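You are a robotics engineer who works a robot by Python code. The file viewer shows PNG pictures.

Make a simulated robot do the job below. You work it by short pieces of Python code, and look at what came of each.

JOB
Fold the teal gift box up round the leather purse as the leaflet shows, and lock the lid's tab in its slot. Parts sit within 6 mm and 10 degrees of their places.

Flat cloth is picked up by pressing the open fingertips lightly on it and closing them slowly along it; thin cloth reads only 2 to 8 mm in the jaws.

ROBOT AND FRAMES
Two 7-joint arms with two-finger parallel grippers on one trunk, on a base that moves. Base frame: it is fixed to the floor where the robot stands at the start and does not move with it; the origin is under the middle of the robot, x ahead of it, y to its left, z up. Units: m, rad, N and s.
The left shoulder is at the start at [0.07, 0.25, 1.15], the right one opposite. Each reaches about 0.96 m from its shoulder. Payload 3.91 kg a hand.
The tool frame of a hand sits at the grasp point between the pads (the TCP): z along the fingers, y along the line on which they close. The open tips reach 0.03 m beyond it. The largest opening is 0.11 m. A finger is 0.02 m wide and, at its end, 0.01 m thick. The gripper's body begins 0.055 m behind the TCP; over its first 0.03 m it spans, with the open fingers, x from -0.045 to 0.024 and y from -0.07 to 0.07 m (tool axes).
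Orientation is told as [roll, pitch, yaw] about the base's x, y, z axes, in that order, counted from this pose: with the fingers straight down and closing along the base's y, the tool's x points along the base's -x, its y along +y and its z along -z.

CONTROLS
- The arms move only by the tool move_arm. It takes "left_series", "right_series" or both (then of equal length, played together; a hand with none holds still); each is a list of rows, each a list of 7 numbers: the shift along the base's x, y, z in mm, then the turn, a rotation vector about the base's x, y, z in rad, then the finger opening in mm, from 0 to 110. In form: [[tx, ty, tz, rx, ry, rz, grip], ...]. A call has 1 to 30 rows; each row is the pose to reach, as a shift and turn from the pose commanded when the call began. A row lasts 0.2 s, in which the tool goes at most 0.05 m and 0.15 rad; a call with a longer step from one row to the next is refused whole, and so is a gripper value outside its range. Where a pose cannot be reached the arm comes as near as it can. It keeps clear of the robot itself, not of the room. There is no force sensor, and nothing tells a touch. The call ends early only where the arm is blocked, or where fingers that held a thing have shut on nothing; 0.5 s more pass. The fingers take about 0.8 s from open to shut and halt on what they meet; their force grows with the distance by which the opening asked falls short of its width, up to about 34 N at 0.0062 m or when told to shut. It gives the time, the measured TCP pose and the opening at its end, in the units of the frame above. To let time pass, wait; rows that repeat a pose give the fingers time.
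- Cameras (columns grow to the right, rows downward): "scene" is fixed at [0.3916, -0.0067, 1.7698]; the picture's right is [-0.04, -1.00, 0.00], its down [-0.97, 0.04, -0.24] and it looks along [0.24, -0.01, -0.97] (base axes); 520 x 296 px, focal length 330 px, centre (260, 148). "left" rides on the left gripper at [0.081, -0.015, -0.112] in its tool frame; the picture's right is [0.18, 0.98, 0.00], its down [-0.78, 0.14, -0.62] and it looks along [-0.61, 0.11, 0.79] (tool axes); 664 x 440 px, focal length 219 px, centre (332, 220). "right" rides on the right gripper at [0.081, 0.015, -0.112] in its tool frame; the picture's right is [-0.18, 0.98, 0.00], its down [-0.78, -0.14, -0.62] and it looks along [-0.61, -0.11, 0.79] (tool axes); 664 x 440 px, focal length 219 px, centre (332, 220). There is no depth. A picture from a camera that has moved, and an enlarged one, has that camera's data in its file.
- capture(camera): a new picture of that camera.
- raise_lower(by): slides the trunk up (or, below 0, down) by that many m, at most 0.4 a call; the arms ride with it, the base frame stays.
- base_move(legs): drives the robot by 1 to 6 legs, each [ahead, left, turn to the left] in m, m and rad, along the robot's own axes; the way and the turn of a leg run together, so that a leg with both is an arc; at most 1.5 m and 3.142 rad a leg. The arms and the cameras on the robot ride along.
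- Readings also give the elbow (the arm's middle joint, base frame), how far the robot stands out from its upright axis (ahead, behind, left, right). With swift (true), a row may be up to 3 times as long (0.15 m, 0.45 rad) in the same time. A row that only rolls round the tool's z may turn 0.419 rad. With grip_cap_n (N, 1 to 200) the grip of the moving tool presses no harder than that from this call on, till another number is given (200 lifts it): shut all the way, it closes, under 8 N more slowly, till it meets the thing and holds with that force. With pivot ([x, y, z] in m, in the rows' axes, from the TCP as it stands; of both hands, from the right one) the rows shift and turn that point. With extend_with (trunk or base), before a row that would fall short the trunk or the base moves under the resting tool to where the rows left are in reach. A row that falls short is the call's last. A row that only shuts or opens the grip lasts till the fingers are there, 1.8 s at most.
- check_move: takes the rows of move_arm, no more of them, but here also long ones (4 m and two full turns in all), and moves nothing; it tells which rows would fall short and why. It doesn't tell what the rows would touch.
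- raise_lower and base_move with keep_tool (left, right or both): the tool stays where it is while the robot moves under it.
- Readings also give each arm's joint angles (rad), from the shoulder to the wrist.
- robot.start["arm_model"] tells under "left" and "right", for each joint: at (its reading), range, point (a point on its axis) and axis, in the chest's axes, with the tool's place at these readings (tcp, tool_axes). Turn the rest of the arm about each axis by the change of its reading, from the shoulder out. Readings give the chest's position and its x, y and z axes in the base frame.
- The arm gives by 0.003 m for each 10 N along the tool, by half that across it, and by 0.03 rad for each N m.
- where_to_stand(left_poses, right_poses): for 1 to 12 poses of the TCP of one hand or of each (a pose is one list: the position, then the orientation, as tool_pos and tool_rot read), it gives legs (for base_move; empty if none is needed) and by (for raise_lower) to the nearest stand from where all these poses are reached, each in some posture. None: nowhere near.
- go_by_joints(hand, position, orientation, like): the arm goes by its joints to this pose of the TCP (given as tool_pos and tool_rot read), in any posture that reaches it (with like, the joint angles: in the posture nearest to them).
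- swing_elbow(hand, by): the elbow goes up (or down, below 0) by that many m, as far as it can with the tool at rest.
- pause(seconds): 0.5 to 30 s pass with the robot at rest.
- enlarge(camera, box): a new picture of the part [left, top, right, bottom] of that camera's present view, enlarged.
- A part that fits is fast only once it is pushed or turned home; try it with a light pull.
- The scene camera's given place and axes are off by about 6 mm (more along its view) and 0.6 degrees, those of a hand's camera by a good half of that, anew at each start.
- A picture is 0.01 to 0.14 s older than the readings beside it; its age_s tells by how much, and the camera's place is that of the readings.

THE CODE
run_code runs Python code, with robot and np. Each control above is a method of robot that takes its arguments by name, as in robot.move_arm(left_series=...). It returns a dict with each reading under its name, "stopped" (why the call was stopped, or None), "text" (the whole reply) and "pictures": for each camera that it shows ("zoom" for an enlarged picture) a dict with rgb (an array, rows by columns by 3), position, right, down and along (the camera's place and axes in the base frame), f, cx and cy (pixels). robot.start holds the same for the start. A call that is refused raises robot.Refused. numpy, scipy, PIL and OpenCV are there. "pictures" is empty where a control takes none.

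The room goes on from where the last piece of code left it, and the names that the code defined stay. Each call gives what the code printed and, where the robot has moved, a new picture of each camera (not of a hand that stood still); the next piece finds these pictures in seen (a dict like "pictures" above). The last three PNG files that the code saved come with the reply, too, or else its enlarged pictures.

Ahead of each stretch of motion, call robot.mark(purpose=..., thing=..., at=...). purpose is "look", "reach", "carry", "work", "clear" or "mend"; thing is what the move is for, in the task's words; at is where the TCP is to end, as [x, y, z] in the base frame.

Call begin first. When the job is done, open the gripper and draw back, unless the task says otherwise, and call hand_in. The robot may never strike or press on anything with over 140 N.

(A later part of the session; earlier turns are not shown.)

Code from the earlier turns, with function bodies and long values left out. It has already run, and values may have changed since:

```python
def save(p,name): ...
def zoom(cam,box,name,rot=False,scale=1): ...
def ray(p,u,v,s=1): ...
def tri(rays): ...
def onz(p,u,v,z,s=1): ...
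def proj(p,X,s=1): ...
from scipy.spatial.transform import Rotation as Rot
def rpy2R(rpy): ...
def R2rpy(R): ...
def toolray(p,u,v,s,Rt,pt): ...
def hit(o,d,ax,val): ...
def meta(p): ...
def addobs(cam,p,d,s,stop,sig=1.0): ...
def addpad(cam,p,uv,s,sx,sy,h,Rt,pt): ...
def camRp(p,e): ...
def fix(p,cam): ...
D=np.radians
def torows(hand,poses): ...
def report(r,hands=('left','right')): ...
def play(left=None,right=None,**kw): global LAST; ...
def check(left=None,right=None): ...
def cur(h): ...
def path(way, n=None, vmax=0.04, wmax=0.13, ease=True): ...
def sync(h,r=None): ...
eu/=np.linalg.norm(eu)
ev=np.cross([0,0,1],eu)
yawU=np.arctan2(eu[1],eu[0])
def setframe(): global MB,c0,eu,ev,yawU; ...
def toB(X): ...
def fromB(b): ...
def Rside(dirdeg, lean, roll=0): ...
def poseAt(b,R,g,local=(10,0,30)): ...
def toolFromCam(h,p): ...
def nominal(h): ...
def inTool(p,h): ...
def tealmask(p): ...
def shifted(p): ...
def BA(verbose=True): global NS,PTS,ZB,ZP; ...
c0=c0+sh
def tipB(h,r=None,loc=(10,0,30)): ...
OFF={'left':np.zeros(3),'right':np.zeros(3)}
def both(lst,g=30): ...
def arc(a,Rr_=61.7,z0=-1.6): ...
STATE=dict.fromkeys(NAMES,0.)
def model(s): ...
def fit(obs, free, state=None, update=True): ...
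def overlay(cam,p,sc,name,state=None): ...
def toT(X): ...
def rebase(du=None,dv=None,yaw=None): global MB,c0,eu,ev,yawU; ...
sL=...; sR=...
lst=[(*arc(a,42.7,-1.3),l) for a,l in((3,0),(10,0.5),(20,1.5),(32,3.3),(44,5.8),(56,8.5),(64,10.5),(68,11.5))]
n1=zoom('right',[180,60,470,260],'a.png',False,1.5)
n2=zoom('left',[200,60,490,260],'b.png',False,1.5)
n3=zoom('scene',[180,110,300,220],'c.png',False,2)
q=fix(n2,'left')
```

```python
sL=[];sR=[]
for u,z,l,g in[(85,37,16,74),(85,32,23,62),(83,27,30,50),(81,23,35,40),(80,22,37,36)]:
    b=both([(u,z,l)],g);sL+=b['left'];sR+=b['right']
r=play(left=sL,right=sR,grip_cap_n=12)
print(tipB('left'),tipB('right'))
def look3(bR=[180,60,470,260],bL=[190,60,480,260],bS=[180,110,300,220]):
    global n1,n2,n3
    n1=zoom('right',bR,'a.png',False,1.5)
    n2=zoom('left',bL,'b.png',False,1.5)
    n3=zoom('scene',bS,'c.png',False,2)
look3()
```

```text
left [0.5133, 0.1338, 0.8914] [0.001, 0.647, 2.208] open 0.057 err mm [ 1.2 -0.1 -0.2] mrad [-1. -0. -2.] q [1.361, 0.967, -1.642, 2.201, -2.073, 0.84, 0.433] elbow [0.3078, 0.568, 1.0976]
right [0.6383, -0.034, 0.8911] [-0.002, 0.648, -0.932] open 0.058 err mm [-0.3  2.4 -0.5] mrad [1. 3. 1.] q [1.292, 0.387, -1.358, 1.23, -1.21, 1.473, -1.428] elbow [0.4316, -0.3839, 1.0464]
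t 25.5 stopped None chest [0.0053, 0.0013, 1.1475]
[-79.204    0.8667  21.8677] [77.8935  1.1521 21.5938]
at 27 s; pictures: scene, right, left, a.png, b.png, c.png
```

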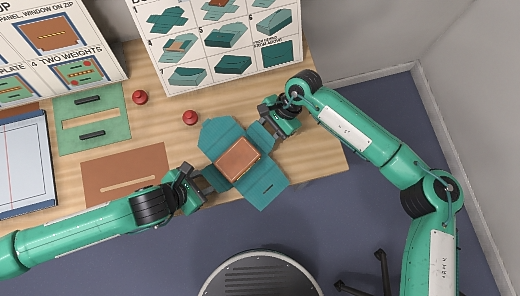

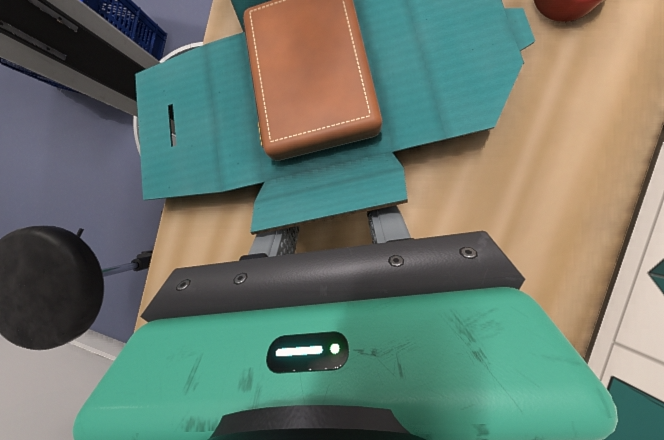

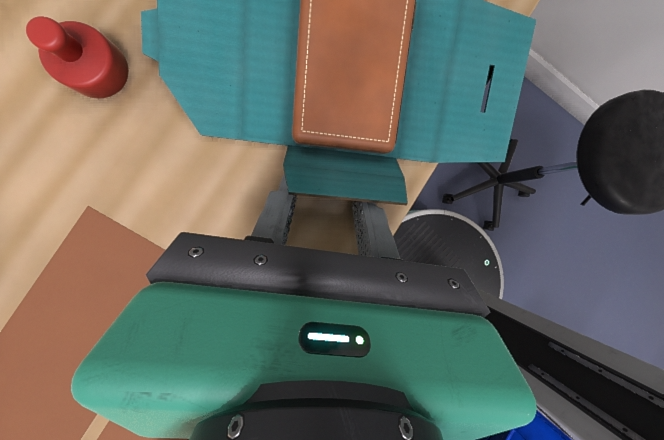

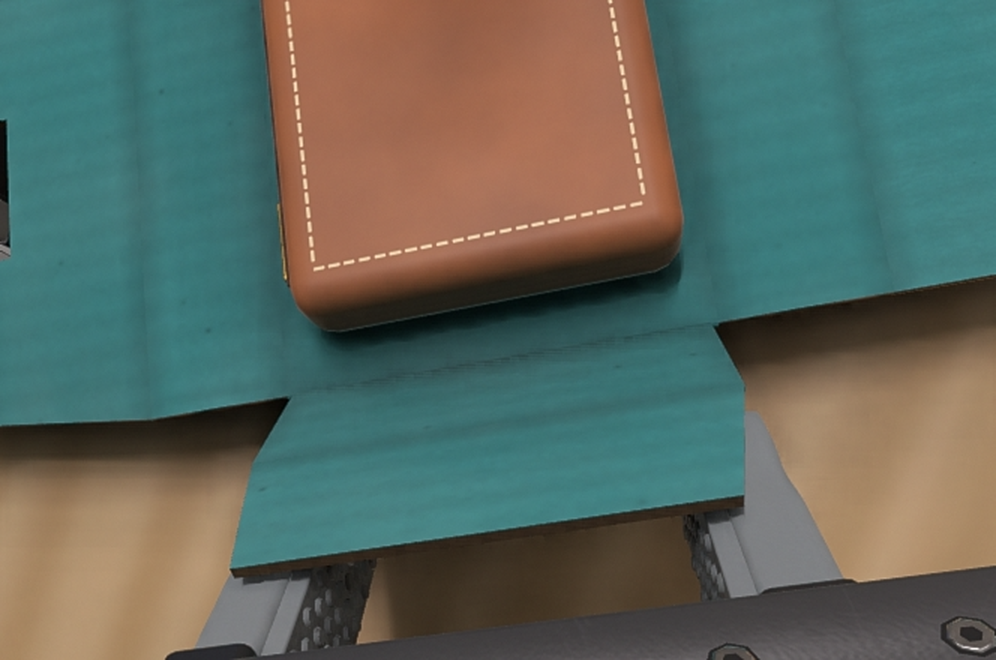

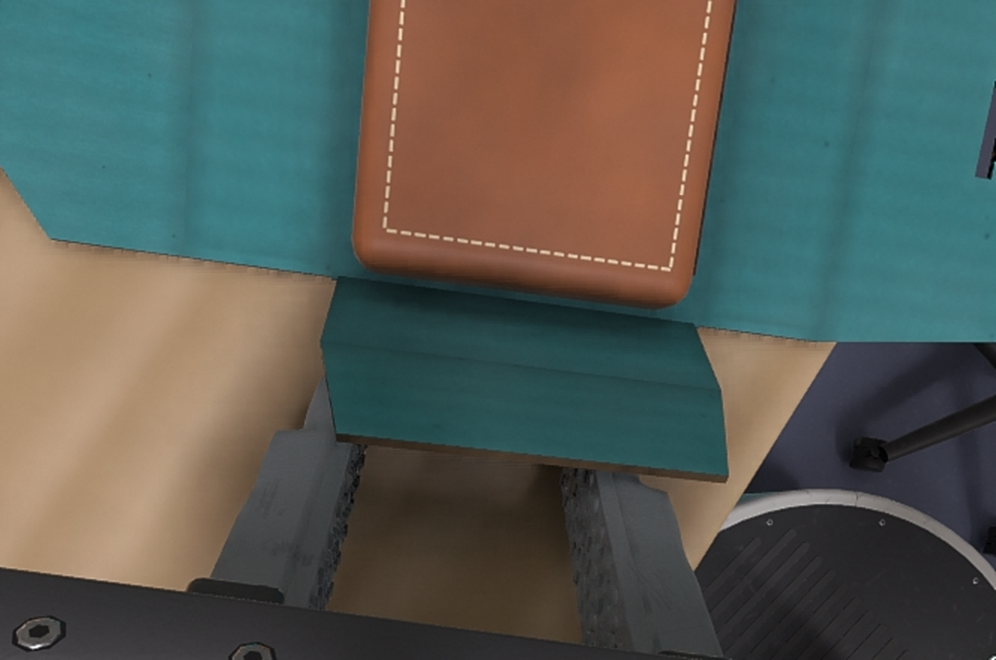

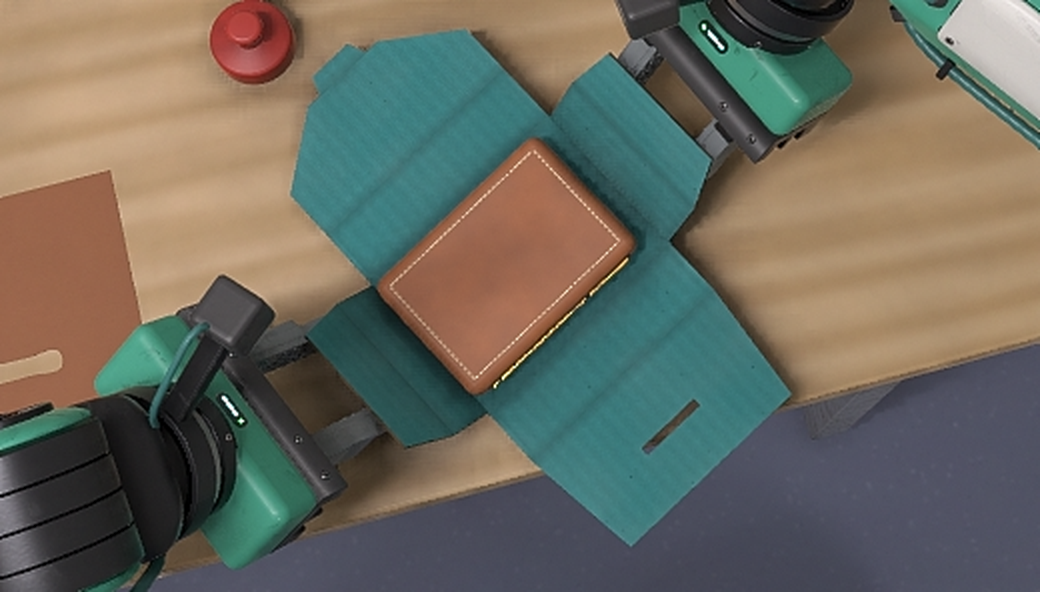

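```python
STATE.update(dz=0.,rx=0.,ry=0.)
_model0=model
def model(s):
    s2=dict(s);s2.update(du=0,dv=0,yaw=0);P=_model0(s2)
    pu,pv,py=s.get('pu',0),s.get('pv',0),s.get('py',0)
    Rq=Rot.from_euler('z',D(py)).as_matrix()
    for n,(a,b) in dict(pRf=(1,-1),pRb=(1,1),pLf=(-1,-1),pLb=(-1,1)).items(): P[n]=Rq@np.array([a*50.5,b*32.3,18.3])+[pu,pv,0]
    Rz=Rot.from_euler('xyz',D([s['rx'],s['ry'],s['yaw']])).as_matrix()
    return {k:Rz@v+[s['du'],s['dv'],s['dz']] for k,v in P.items()}
STATE.update(pu=0.,pv=0.,py=0.)
fit([('right',n1,1.5,{'R0f':(289,397),'R0b':(713,324),'R1f':(252,466),'R1b':(745,387),'R2f':(230,569),'R2b':(744,495),'F1r':(157,420),'pRf':(313,269),'pRb':(644,203)}),
     ('left',n2,1.5,{'L0b':(338,277),'L0f':(693,324),'L1b':(320,345),'L1f':(722,392),'L2b':(336,433),'L2f':(728,475),'Bsl':(50,238),'pLb':(385,231),'pLf':(672,269)}),
     ('scene',n3,2,{'F2l':(631,547),'F2r':(791,397),'Bsl':(290,193),'Bsr':(469,29),'B3l':(313,77),'B3r':(348,44),'pLb':(390,288),'pRb':(534,150),'pRf':(620,241),'pLf':(473,379),'R2b':(610,55),'R2f':(710,160),'L2b':(308,335),'L2f':(408,446)})],['du','dv','dz','rx','ry','yaw','R1','R2','L1','L2','pu','pv','py'])
M=model(STATE)
for k in ['R0f','R0b','R1f','R2f','R2b','L0f','L0b','L1f','L1b','L2f','L2b']: print(k,M[k])
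```

```text
{'du': (10.4, 0.6), 'dv': (-5.4, 0.7), 'dz': (9.4, 0.7), 'rx': (0.2, 0.2), 'ry': (-8.0, 0.6), 'yaw': (2.9, 0.2), 'R1': (46.9, 1.2), 'R2': (2.2, 1.7), 'L1': (53.5, 1.2), 'L2': (6.4, 1.6), 'pu': (-4.9, 0.4), 'pv': (1.4, 0.3), 'py': (0.2, 0.3)} rms 2.09 max 19.1
R0f [ 76.345  -47.398   18.2227]
R0b [71.7169 43.0832 18.5364]
R1f [ 93.2154 -46.6185  42.2881]
R2f [111.2162 -37.7864  70.8882]
R2b [107.4055  36.7157  71.1465]
L0f [-50.8403 -53.8414   0.3247]
L0b [-55.4684  36.6398   0.6384]
L1f [-71.4188 -54.9667  21.2917]
L1b [-76.0469  35.5145  21.6055]
L2f [-92.7699 -48.1412  48.0787]
L2b [-96.5807  26.361   48.3371]
at 27 s; pictures: none, as the robot has not moved
```

```python
rebase();STATE.update(dz=0.,rx=0.,ry=0.)
print(tipB('left'),tipB('right'))
robot.mark(purpose='mend',thing='teal gift box',at=[float(x) for x in poseAt([86,0,20],Rside(0,35),30)[0]])
b=both([(86,20,35)],36)
r=play(left=path([cur('left'),b['left'][0]],n=4),right=path([cur('right'),poseAt([77,2,17],Rside(0,35),36),b['right'][0]],n=4),grip_cap_n=200)
print(tipB('left'),tipB('right'))
look3()
```

```text
box [0.5772 0.0372 0.8516] 39.51168815594544 [-15.481  104.2503  -0.0075]
[-89.2115  10.7734  21.8677] [67.6993  3.1098 21.5938]
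left [0.5071, 0.1214, 0.8904] [0.005, 0.614, 2.26] open 0.0363 err mm [ 0.7 -1.7 -0.1] mrad [-5.  1. -3.] q [1.372, 0.923, -1.649, 2.22, -2.124, 0.909, 0.555] elbow [0.3228, 0.5557, 1.0945]
right [0.6467, -0.0473, 0.8912] [-0.002, 0.612, -0.882] open 0.036 err mm [-1.4  1.5  0.7] mrad [-0.  2.  0.] q [1.309, 0.379, -1.37, 1.185, -1.227, 1.518, -1.494] elbow [0.44, -0.3776, 1.0537]
t 28.0 stopped None chest [0.0052, 0.0013, 1.1473]
[-84.1576  -0.6643  20.0178] [83.9344 -0.1756 20.7667]
at 28 s; pictures: scene, right, left, a.png, b.png, c.png
```

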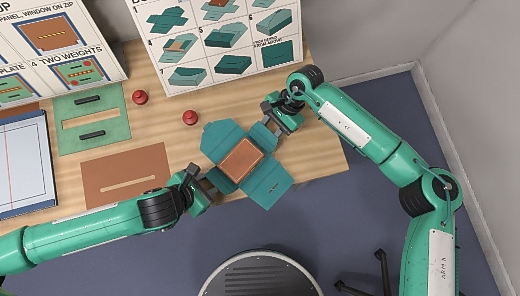

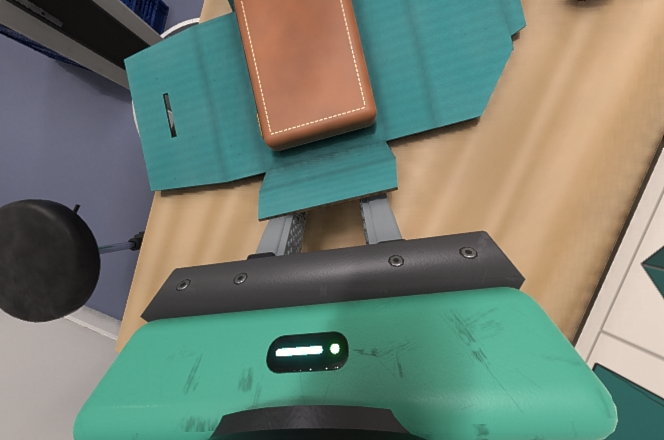

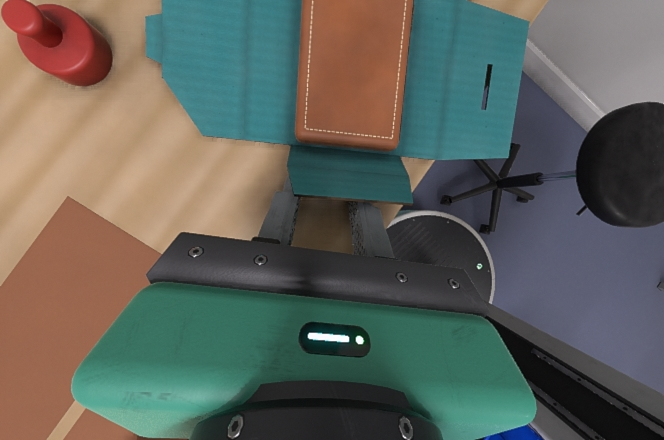

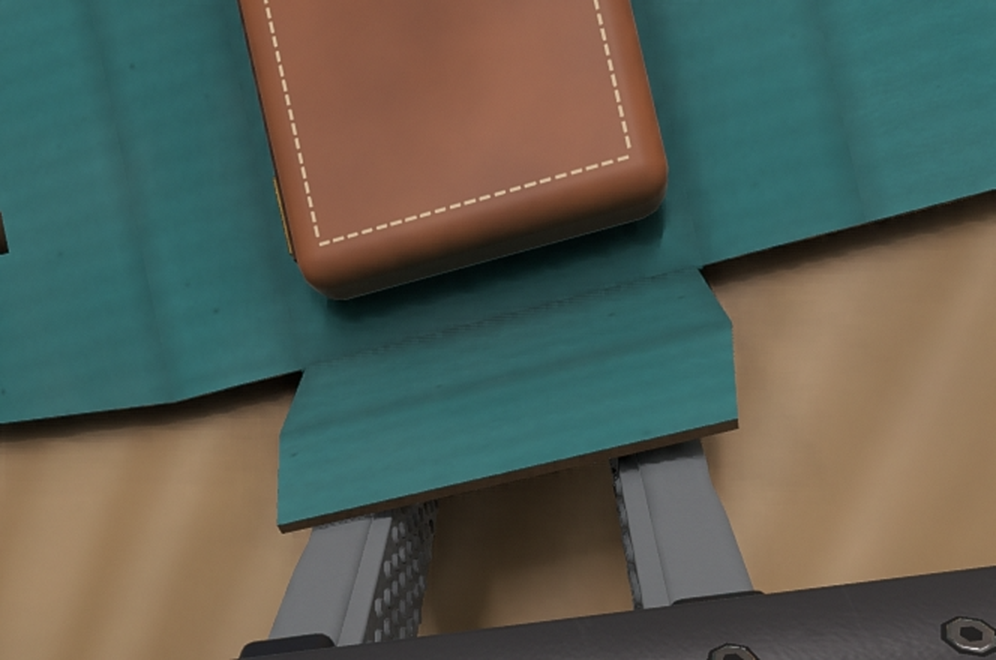

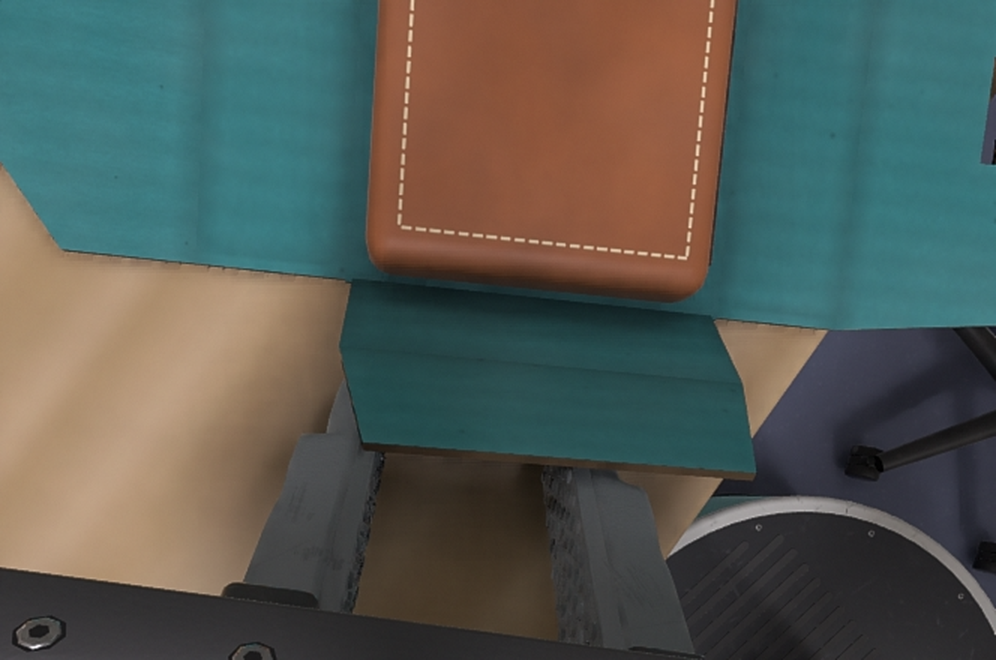

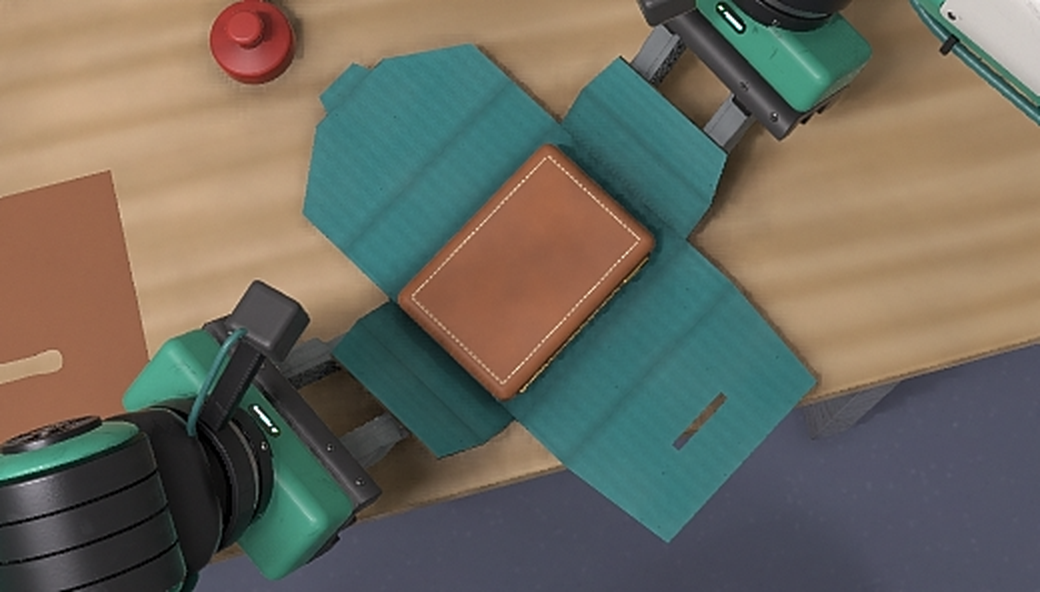

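```python
def resid(obs,thr=4):
    M=model(STATE)
    for cam,p,sc,d in obs:
        for k,uv in d.items():
            e=proj(fix(p,cam),fromB(M[k]),sc)-uv
            if np.linalg.norm(e)>thr*sc: print('  outlier',cam,k,np.round(e))
ob=[('right',n1,1.5,{'R0f':(303,371),'R0b':(698,266),'R1f':(280,434),'R1b':(733,326),'R2f':(277,525),'R2b':(737,419),'F1r':(175,402),'pRf':(319,244),'pRb':(630,156)}),
     ('left',n2,1.5,{'L0b':(353,279),'L0f':(710,316),'L1b':(340,349),'L1f':(742,385),'L2b':(363,442),'L2f':(756,473),'Bsl':(62,250),'pLb':(399,227),'pLf':(688,258)}),
     ('scene',n3,2,{'F2l':(668,542),'F2r':(817,382),'Bsl':(303,213),'Bsr':(473,44),'B3l':(319,98),'B3r':(353,63),'pLb':(412,298),'pRb':(548,155),'pRf':(640,239),'pLf':(501,384),'R2b':(621,57),'R2f':(726,154),'L2b':(334,355),'L2f':(440,458)})]
fit(ob,['du','dv','dz','rx','ry','yaw','R1','R2','L1','L2','pu','pv','py']);resid(ob)
M=model(STATE)
for k in ['R0f','R0b','R1f','R2f','R2b','L0f','L0b','L1f','L1b','L2f','L2b']: print(k,M[k])
```

```text
{'du': (5.6, 0.6), 'dv': (-7.9, 0.6), 'dz': (3.7, 0.7), 'rx': (0.1, 0.3), 'ry': (-3.9, 0.6), 'yaw': (4.6, 0.1), 'R1': (49.1, 1.4), 'R2': (3.9, 1.9), 'L1': (50.3, 1.2), 'L2': (5.7, 1.5), 'pu': (-5.0, 0.4), 'pv': (2.0, 0.3), 'py': (0.2, 0.2)} rms 0.55 max 1.9
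  outlier left L1b [-5. -4.]
  outlier left L2b [-5. -4.]
  outlier left Bsl [-3. -6.]
  outlier left pLf [-5. -4.]
R0f [ 73.1913 -47.9049   7.9738]
R0b [65.8996 42.4009  8.1911]
R1f [ 90.8365 -46.5366  31.4501]
R2f [108.7284 -37.1344  59.9366]
R2b [102.7244  37.2233  60.1155]
L0f [-54.6979 -58.2102  -0.7501]
L0b [-61.9896  32.0956  -0.5328]
L1f [-74.9083 -59.8933  20.5353]
L1b [-82.2     30.4125  20.7526]
L2f [-96.3808 -53.6656  47.3709]
L2b [-102.3847   20.6922   47.5498]
at 28 s; pictures: none, as the robot has not moved
```

```python
rebase(yaw=1.5);STATE.update(dz=0.,rx=0.,ry=0.,yaw=3.1)
print(tipB('left'),tipB('right'))
OFF['left']=np.array([-1.3,0,0]);OFF['right']=np.array([2.0,0,0])
robot.mark(purpose='work',thing='side walls of the teal gift box',at=[float(x) for x in poseAt([66,0,21],Rside(0,35),30)[0]])
def side(h,u,z,l,g=36,v=0):
    s=1 if h=='right' else -1
    return poseAt(np.array([s*u,v,z])+OFF[h],Rside(0 if s>0 else 180,l),g)
sR=[side('right',u,z,35,36,v) for u,z,v in[(78.7,17,5),(78.7,13.5,5),(77,14.2,4),(73,17.3,4),(69,19.2,4),(66,20,4)]]
sL=[side('left',u,z,35,36,v) for u,z,v in[(87,17,7),(82,15,4),(78.5,15.8,4),(74,19,4),(69.5,21,4),(66,21.5,4)]]
r=play(left=sL,right=sR)
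print(tipB('left'),tipB('right'))
look3()
```

```text
box [0.5747 0.0278 0.8516] 41.01168815594545 [-6.8772 99.7975 -0.0075]
[-89.5382   9.5874  20.0178] [78.5091  5.6758 20.7667]
left [0.5172, 0.0997, 0.8932] [0.004, 0.613, 2.287] open 0.0363 err mm [ 0.3 -0.7  1.2] mrad [-4.  1. -2.] q [1.365, 0.852, -1.63, 2.187, -2.15, 0.948, 0.62] elbow [0.3423, 0.5377, 1.0901]
right [0.6385, -0.0403, 0.8904] [-0.004, 0.612, -0.857] open 0.036 err mm [-0.5 -0.3 -0.1] mrad [-1.  3.  0.] q [1.306, 0.375, -1.372, 1.213, -1.23, 1.518, -1.489] elbow [0.4365, -0.3807, 1.0545]
t 29.6 stopped None chest [0.0054, 0.0012, 1.1473]
[-66.5418   3.6861  22.7923] [67.8383  3.3864 19.9668]
at 30 s; pictures: scene, right, left, a.png, b.png, c.png
```

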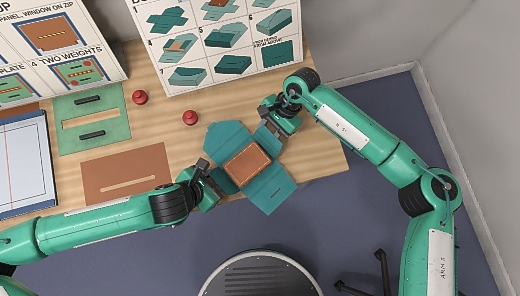

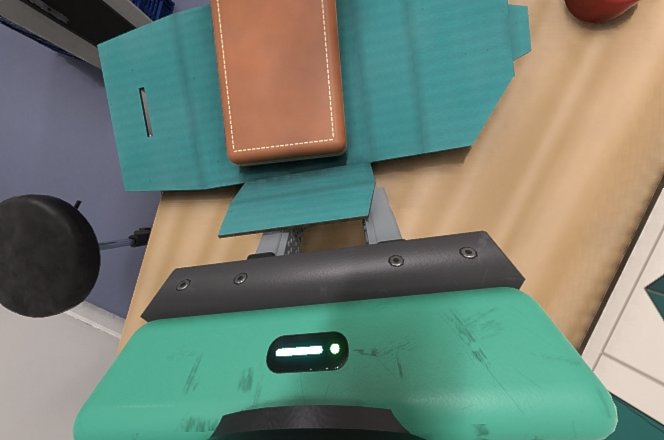

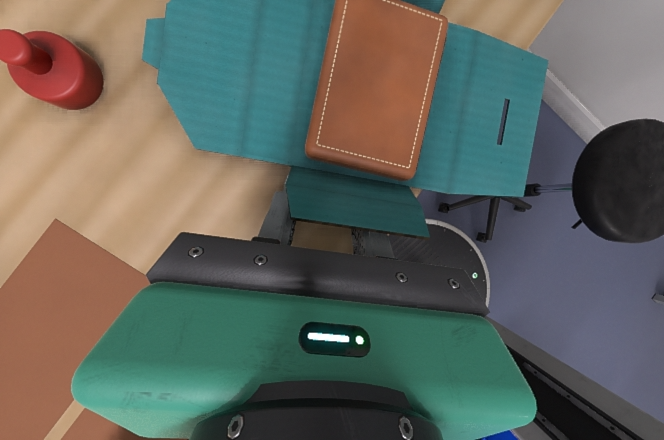

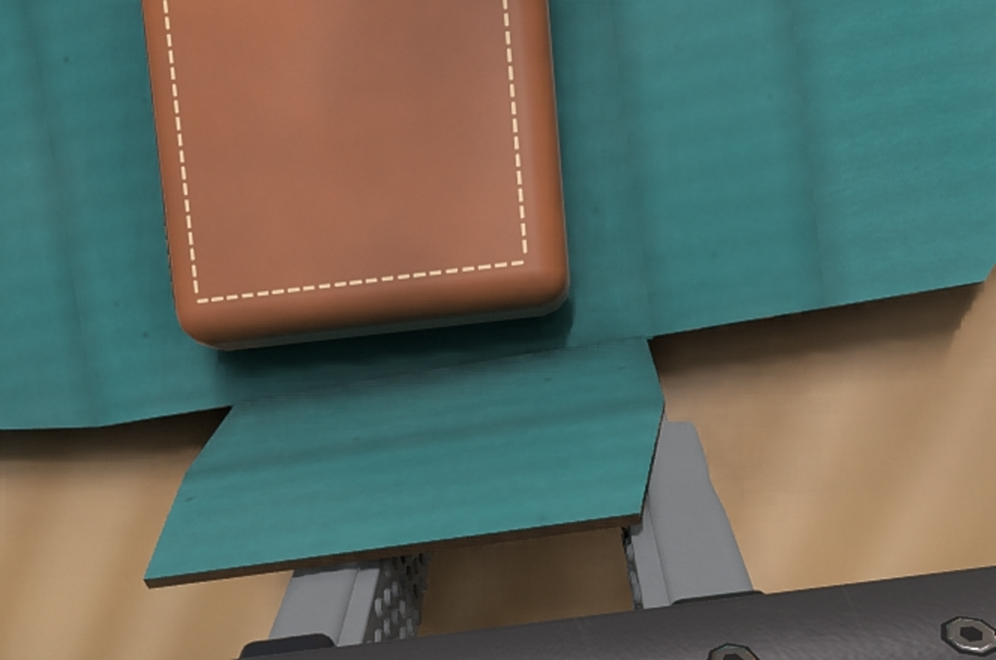

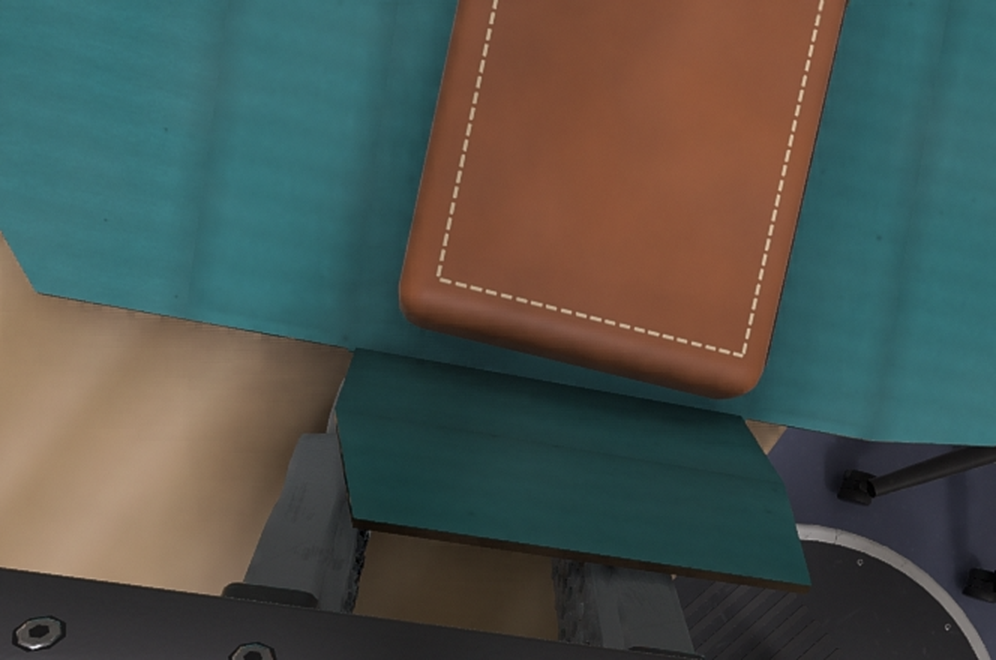

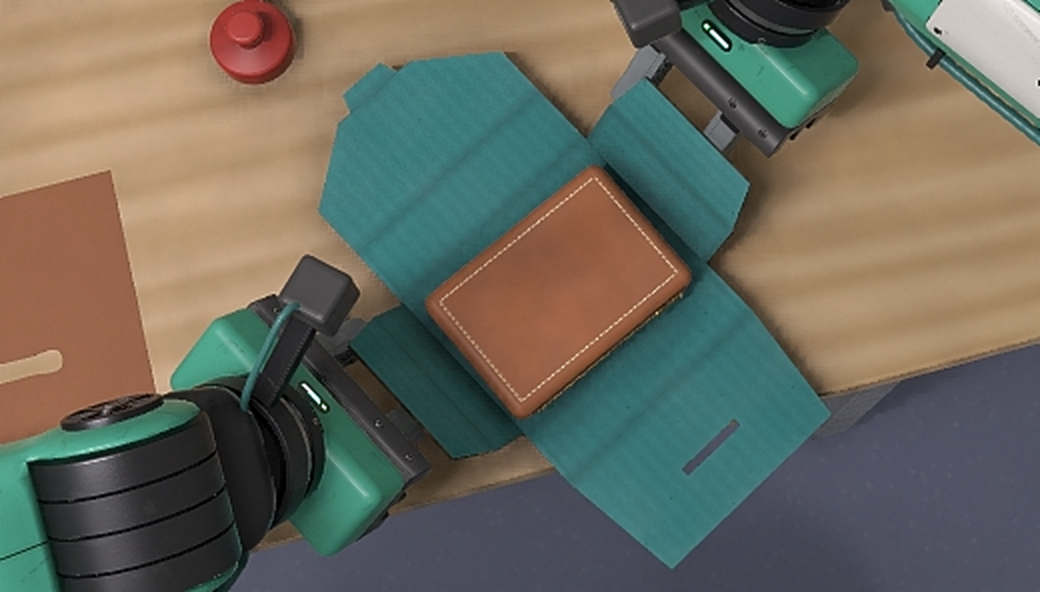

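```python
ob=[('right',n1,1.5,{'R0f':(231,406),'R0b':(647,338),'R1f':(185,473),'R1b':(665,402),'R2f':(144,580),'R2b':(640,513),'F1r':(102,426),'pRf':(197,301),'pRb':(525,263),'Bsr':(984,281)}),
     ('left',n2,1.5,{'L0b':(357,349),'L0f':(741,415),'L1b':(335,410),'L1f':(781,481),'L2b':(353,518),'L2f':(810,585),'Bsl':(37,292),'pLb':(438,279),'pLf':(744,355)}),
     ('scene',n3,2,{'F2l':(674,569),'F2r':(831,413),'Bsl':(318,211),'Bsr':(503,51),'B3l':(343,96),'B3r':(380,64),'pLb':(440,302),'pRb':(595,178),'pRf':(676,276),'pLf':(522,402),'R2b':(646,79),'R2f':(750,184),'L2b':(351,346),'L2f':(454,458)})]
fit(ob,['du','dv','dz','rx','ry','yaw','R1','R2','L1','L2','pu','pv','py']);resid(ob)
M=model(STATE)
for k in ['R0f','R0b','R1f','R2f','R2b','L0f','L0b','L1f','L1b','L2f','L2b','B3l','F1r']: print(k,M[k])
print(toT(fromB([STATE['du'],STATE['dv'],0])))
```

```text
{'du': (0.7, 0.6), 'dv': (-13.6, 0.7), 'dz': (16.4, 0.6), 'rx': (0.4, 0.2), 'ry': (0.2, 0.6), 'yaw': (-0.2, 0.1), 'R1': (58.2, 1.0), 'R2': (1.0, 1.4), 'L1': (57.2, 1.1), 'L2': (0.5, 1.5), 'pu': (-2.4, 0.3), 'pv': (-5.7, 0.3), 'py': (-3.4, 0.2)} rms 0.64 max 3.8
  outlier right R0b [-6.  1.]
  outlier right R2f [-8.  1.]
  outlier right R2b [-7. -0.]
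  outlier right pRb [-7. -1.]
  outlier right Bsr [-7. -2.]
  outlier left L0b [-8.  3.]
  outlier left L0f [-7.  5.]
  outlier left L1b [-8.  3.]
  outlier left L1f [-5.  6.]
  outlier left L2b [-10.   5.]
  outlier left L2f [-8.  5.]
  outlier left pLb [-6.  3.]
  outlier left pLf [-9.  3.]
R0f [ 64.888  -59.0722  15.8399]
R0b [65.1406 31.5249 16.5141]
R1f [ 80.5033 -59.3011  40.7491]
R2f [ 98.0815 -51.567   69.9243]
R2b [98.2895 23.0307 70.4794]
L0f [-63.7104 -58.7176  16.3803]
L0b [-63.4578  31.8795  17.0544]
L1f [-79.5189 -58.858   41.1681]
L1b [-79.2663  31.7391  41.8422]
L2f [-97.5487 -51.0223  70.0389]
L2b [-97.3407  23.5753  70.594 ]
B3l [-11.7659 136.6345  17.619 ]
F1r [ 64.0954 -92.2692  15.5959]
[ 0.3029 88.2295 -0.0075]
at 30 s; pictures: none, as the robot has not moved
```

```python
robot.mark(purpose='mend',thing='teal gift box',at=[float(x) for x in side('right',103,46,22,36,-13)[0]])
rows=[(69,21,35,4),(73,21,35,4),(77,21,35,4),(81,21.5,35,4),(86,24,35,2),(93,31,33,-4),(100,40,29,-10),(103,46,25,-13)]
r=play(left=[side('left',u,z,l,36,v) for u,z,l,v in rows],right=[side('right',u,z,l,36,v) for u,z,l,v in rows])
print(tipB('left'),tipB('right'))
look3()
```

```text
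left [0.4812, 0.1151, 0.9204] [-0.005, 0.436, 2.283] open 0.0363 err mm [-1.   0.7 -0.2] mrad [ 3. -3. -1.] q [1.478, 0.848, -1.632, 2.262, -1.963, 1.147, 0.627] elbow [0.3476, 0.5366, 1.1186]
right [0.6486, -0.0766, 0.9199] [0.005, 0.44, -0.856] open 0.036 err mm [ 0.5 -0.2 -0.7] mrad [ 6. -1. -3.] q [1.391, 0.438, -1.405, 1.3, -1.321, 1.546, -1.436] elbow [0.4342, -0.4043, 1.085]
t 31.7 stopped None chest [0.0043, 0.0009, 1.1466]
[-105.4906  -13.1915   45.8067] [105.452  -12.5719  45.3938]
at 32 s; pictures: scene, right, left, a.png, b.png, c.png
```

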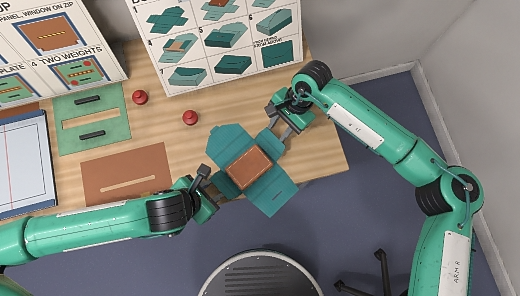

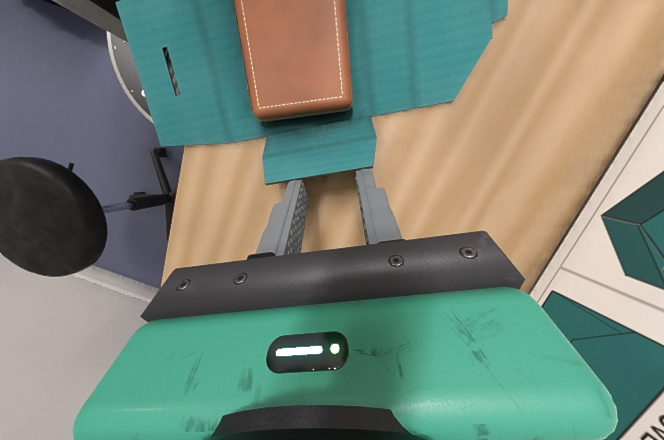

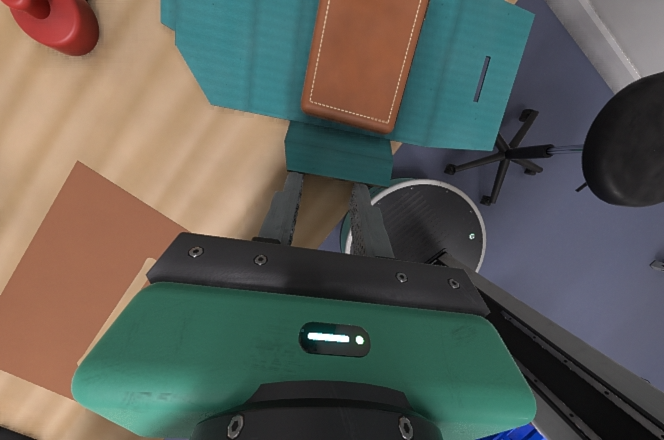

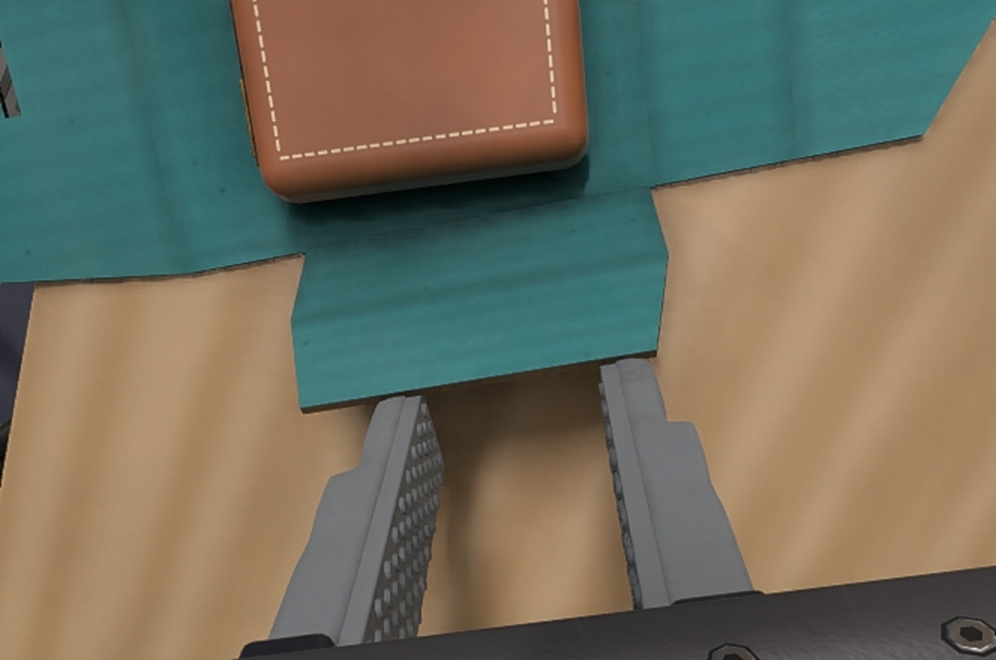

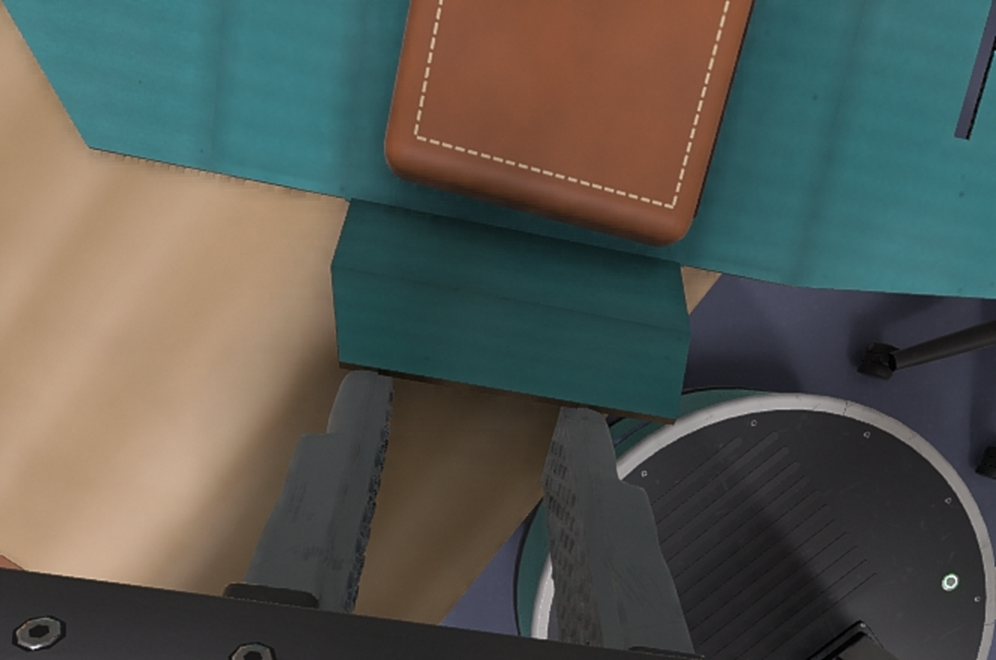

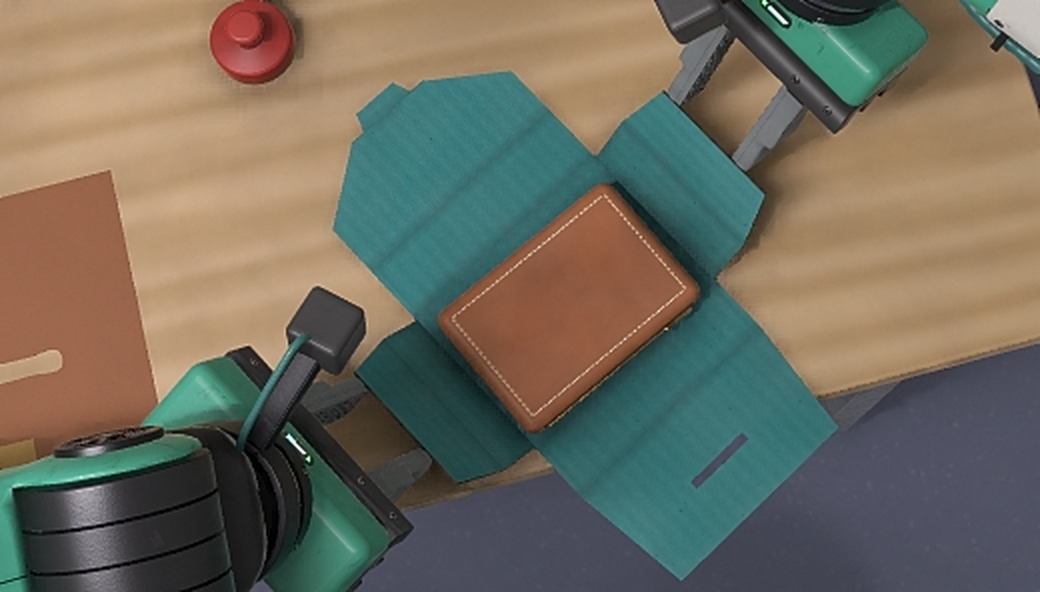

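```python
ob=[('right',n1,1.5,{'R0f':(305,252),'R0b':(652,186),'R1f':(291,321),'R1b':(669,254),'R2f':(301,406),'R2b':(657,349),'F1r':(190,273),'pRf':(280,159),'pRb':(555,121),'Bsr':(923,135)}),
     ('left',n2,1.5,{'L0b':(351,199),'L0f':(679,262),'L1b':(331,266),'L1f':(691,333),'L2b':(339,360),'L2f':(680,415),'Bsl':(89,147),'pLb':(416,137),'pLf':(675,207)}),
     ('scene',n3,2,{'F2l':(682,580),'F2r':(838,427),'Bsl':(332,230),'Bsr':(512,71),'B3l':(356,115),'B3r':(393,82),'pLb':(452,319),'pRb':(604,193),'pRf':(685,290),'pLf':(534,417),'R2b':(664,92),'R2f':(764,196),'L2b':(357,371),'L2f':(459,481)})]
fit(ob,['du','dv','dz','rx','ry','yaw','R1','R2','L1','L2','pu','pv','py'])
STATE.update(dz=0.,rx=0.,ry=0.)
fit(ob,['du','dv','yaw','R1','R2','L1','L2','pu','pv','py']);rebase()
print(tipB('left'),tipB('right'))
```

```text
{'du': (0.4, 0.6), 'dv': (-20.6, 0.6), 'dz': (0.4, 0.7), 'rx': (-0.1, 0.2), 'ry': (-0.6, 0.6), 'yaw': (-0.1, 0.1), 'R1': (49.4, 1.2), 'R2': (3.4, 1.6), 'L1': (49.3, 1.2), 'L2': (4.7, 1.8), 'pu': (-2.2, 0.4), 'pv': (-5.7, 0.3), 'py': (-3.2, 0.2)} rms 0.53 max 2.1
{'du': (0.4, 0.6), 'dv': (-20.5, 0.6), 'yaw': (-0.0, 0.1), 'R1': (50.0, 0.9), 'R2': (3.3, 1.6), 'L1': (48.7, 1.0), 'L2': (4.7, 1.8), 'pu': (-2.4, 0.3), 'pv': (-5.7, 0.3), 'py': (-3.2, 0.2)} rms 0.55 max 1.9
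box [0.5595 0.014  0.8516] 40.969357365953364 [ 3.3667 82.005  -0.0075]
[-105.8952    7.2571   45.8067] [105.0469   8.0325  45.3938]
at 32 s; pictures: none, as the robot has not moved
```

```python
robot.mark(purpose='work',thing='side walls of the teal gift box',at=[float(x) for x in side('right',60,47,19)[0]])
rows=[(105,44,18,3),(105,42,11,0),(99,42,10,0),(91,43,10,0),(83,44.5,11,0),(75,46,13.5,0),(67,47,16.5,0),(60,47,19,0)]
r=play(left=[side('left',u,z,l,36,v) for u,z,l,v in rows],right=[side('right',u,z,l,36,v) for u,z,l,v in rows])
print(tipB('left'),tipB('right'))
look3()
```

```text
left [0.5079, 0.0745, 0.9228] [0.0, 0.337, 2.285] open 0.0363 err mm [ 1.2 -0.3 -0.9] mrad [-4. -4. -1.] q [1.52, 0.675, -1.637, 2.112, -1.854, 1.23, 0.623] elbow [0.3925, 0.4828, 1.127]
right [0.6106, -0.0457, 0.924] [0.0, 0.331, -0.856] open 0.036 err mm [-2.1  1.6  0.3] mrad [-0. -0. -0.] q [1.415, 0.429, -1.442, 1.466, -1.408, 1.515, -1.265] elbow [0.4381, -0.3987, 1.0942]
t 33.8 stopped None chest [0.0045, 0.001, 1.1468]
[-60.1107   0.6931  46.1706] [59.4193 -0.5507 47.2549]
at 34 s; pictures: scene, right, left, a.png, b.png, c.png
```

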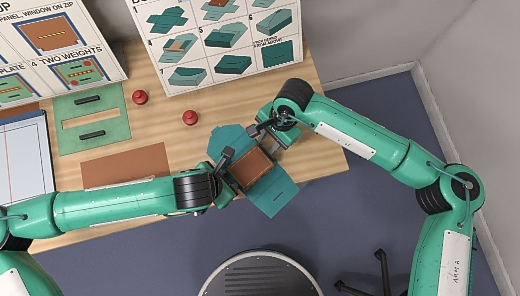

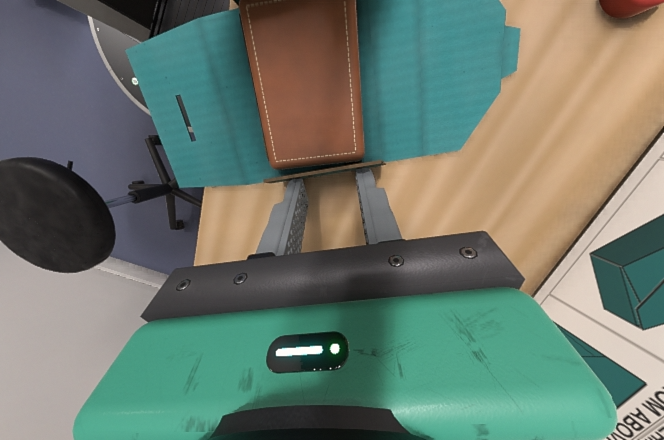

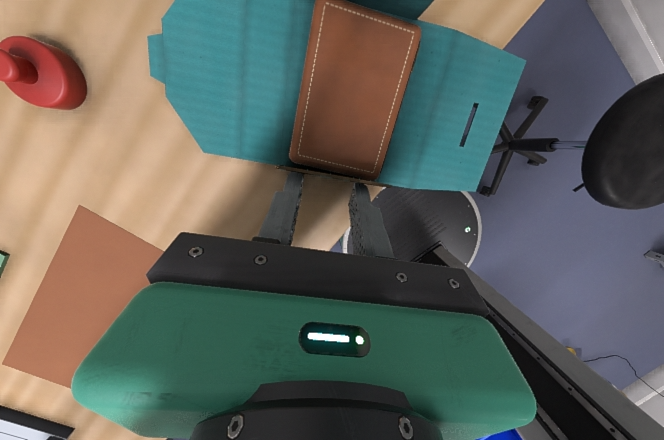

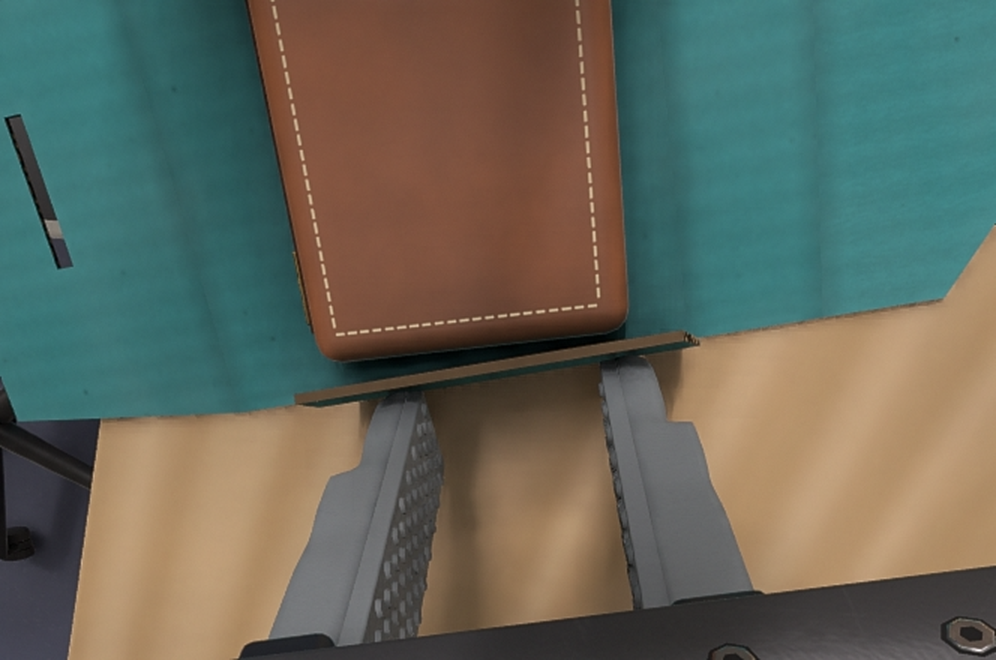

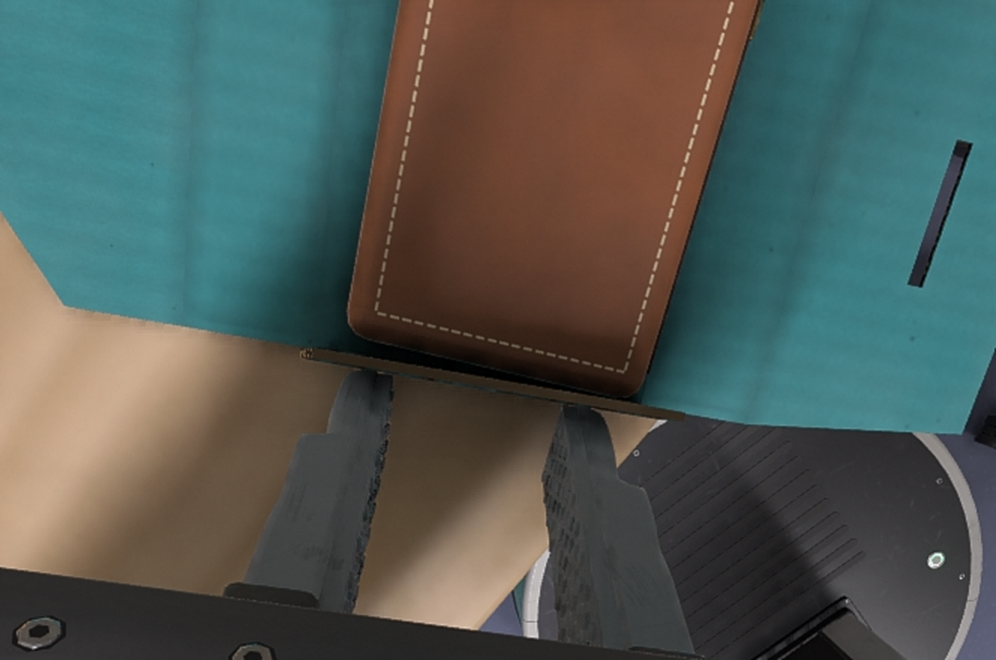

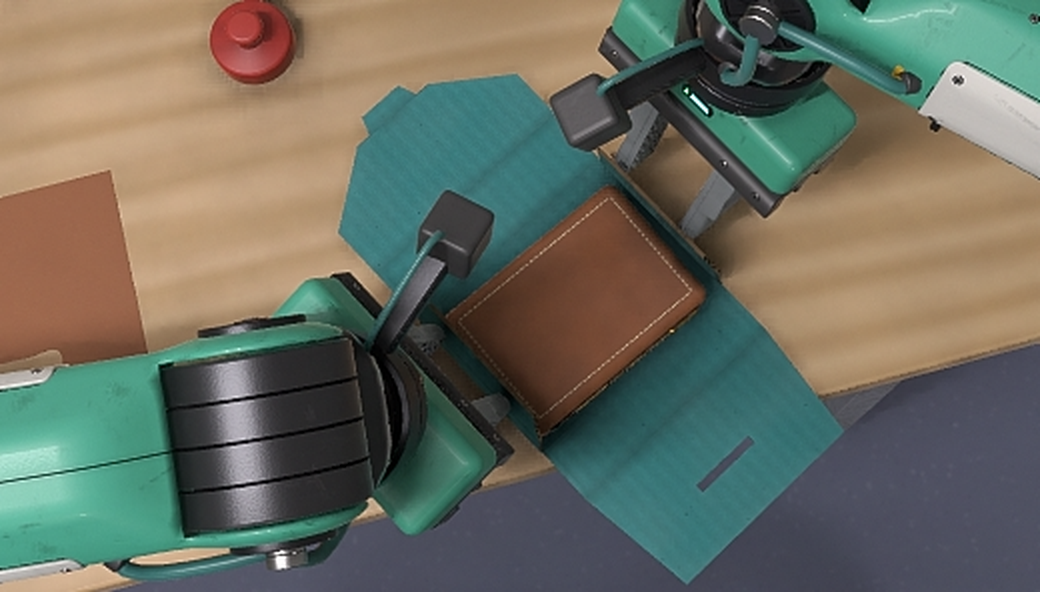

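```python
STATE.update(R1=93,L1=93,R2=10,L2=10)
ob=[('right',n1,1.5,{'F2r':(20,421),'pRf':(335,335),'pRb':(599,305),'Bsr':(943,299),'R2f':(294,394),'R2b':(686,331)}),
     ('left',n2,1.5,{'Bsl':(64,306),'pLb':(377,313),'pLf':(626,372),'F2l':(964,434)}),
     ('scene',n3,2,{'F2l':(688,584),'F2r':(843,430),'Bsl':(337,233),'Bsr':(516,74),'B3l':(361,118),'B3r':(398,85),'pLb':(458,322),'pRb':(611,196),'pRf':(691,293),'pLf':(540,420)})]
fit(ob,['du','dv','yaw','R1','pu','pv','py']);rebase()
print(tipB('left'),tipB('right'))
OFF['left']=np.array([-0.6,0,0]);OFF['right']=np.array([1.2,0,0])
def fromO(u,z,l): return (u-20*np.cos(D(l)),z+20*np.sin(D(l)),l)
rows=[(52,47.5,22),(44,49.5,26),(35,53,30),(26,54.5,33),fromO(32.8,43.4,35),fromO(29,36,35),fromO(27.5,29,35),fromO(28,24,35)]
robot.mark(purpose='work',thing='side flaps of the teal gift box',at=[float(x) for x in side('right',*rows[-1])[0]])
r=play(left=[side('left',u,z,l) for u,z,l in rows],right=[side('right',u,z,l) for u,z,l in rows])
print(tipB('left',loc=(-10,0,30)),tipB('right',loc=(-10,0,30)))
look3(bS=[205,140,292,195])
```

```text
{'du': (0.8, 0.6), 'dv': (-3.5, 0.6), 'yaw': (-0.1, 0.1), 'R1': (92.9, 0.4), 'pu': (-1.9, 0.4), 'pv': (-5.6, 0.4), 'py': (-3.1, 0.3)} rms 0.4 max 1.0
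box [0.5574 0.0112 0.8516] 40.87467014215189 [ 5.6969 79.3391 -0.0075]
[-60.8767   4.0509  46.1706] [58.6552  3.0046 47.2549]
left [0.5341, 0.0385, 0.9071] [0.0, 0.608, 2.285] open 0.0363 err mm [ 1.4 -1.1  1.2] mrad [2. 2. 1.] q [1.393, 0.674, -1.609, 2.103, -2.149, 1.018, 0.7] elbow [0.3903, 0.483, 1.0933]
right [0.5819, -0.0171, 0.9053] [0.002, 0.611, -0.857] open 0.036 err mm [-0.5  0.6 -0.6] mrad [ 1. -1. -1.] q [1.299, 0.431, -1.377, 1.454, -1.239, 1.445, -1.316] elbow [0.4277, -0.3995, 1.0515]
t 35.8 stopped None chest [0.0043, 0.0006, 1.1471]
[-26.9384   0.2948  25.1406] [28.435   0.1026 23.3675]
at 36 s; pictures: scene, right, left, a.png, b.png, c.png
```

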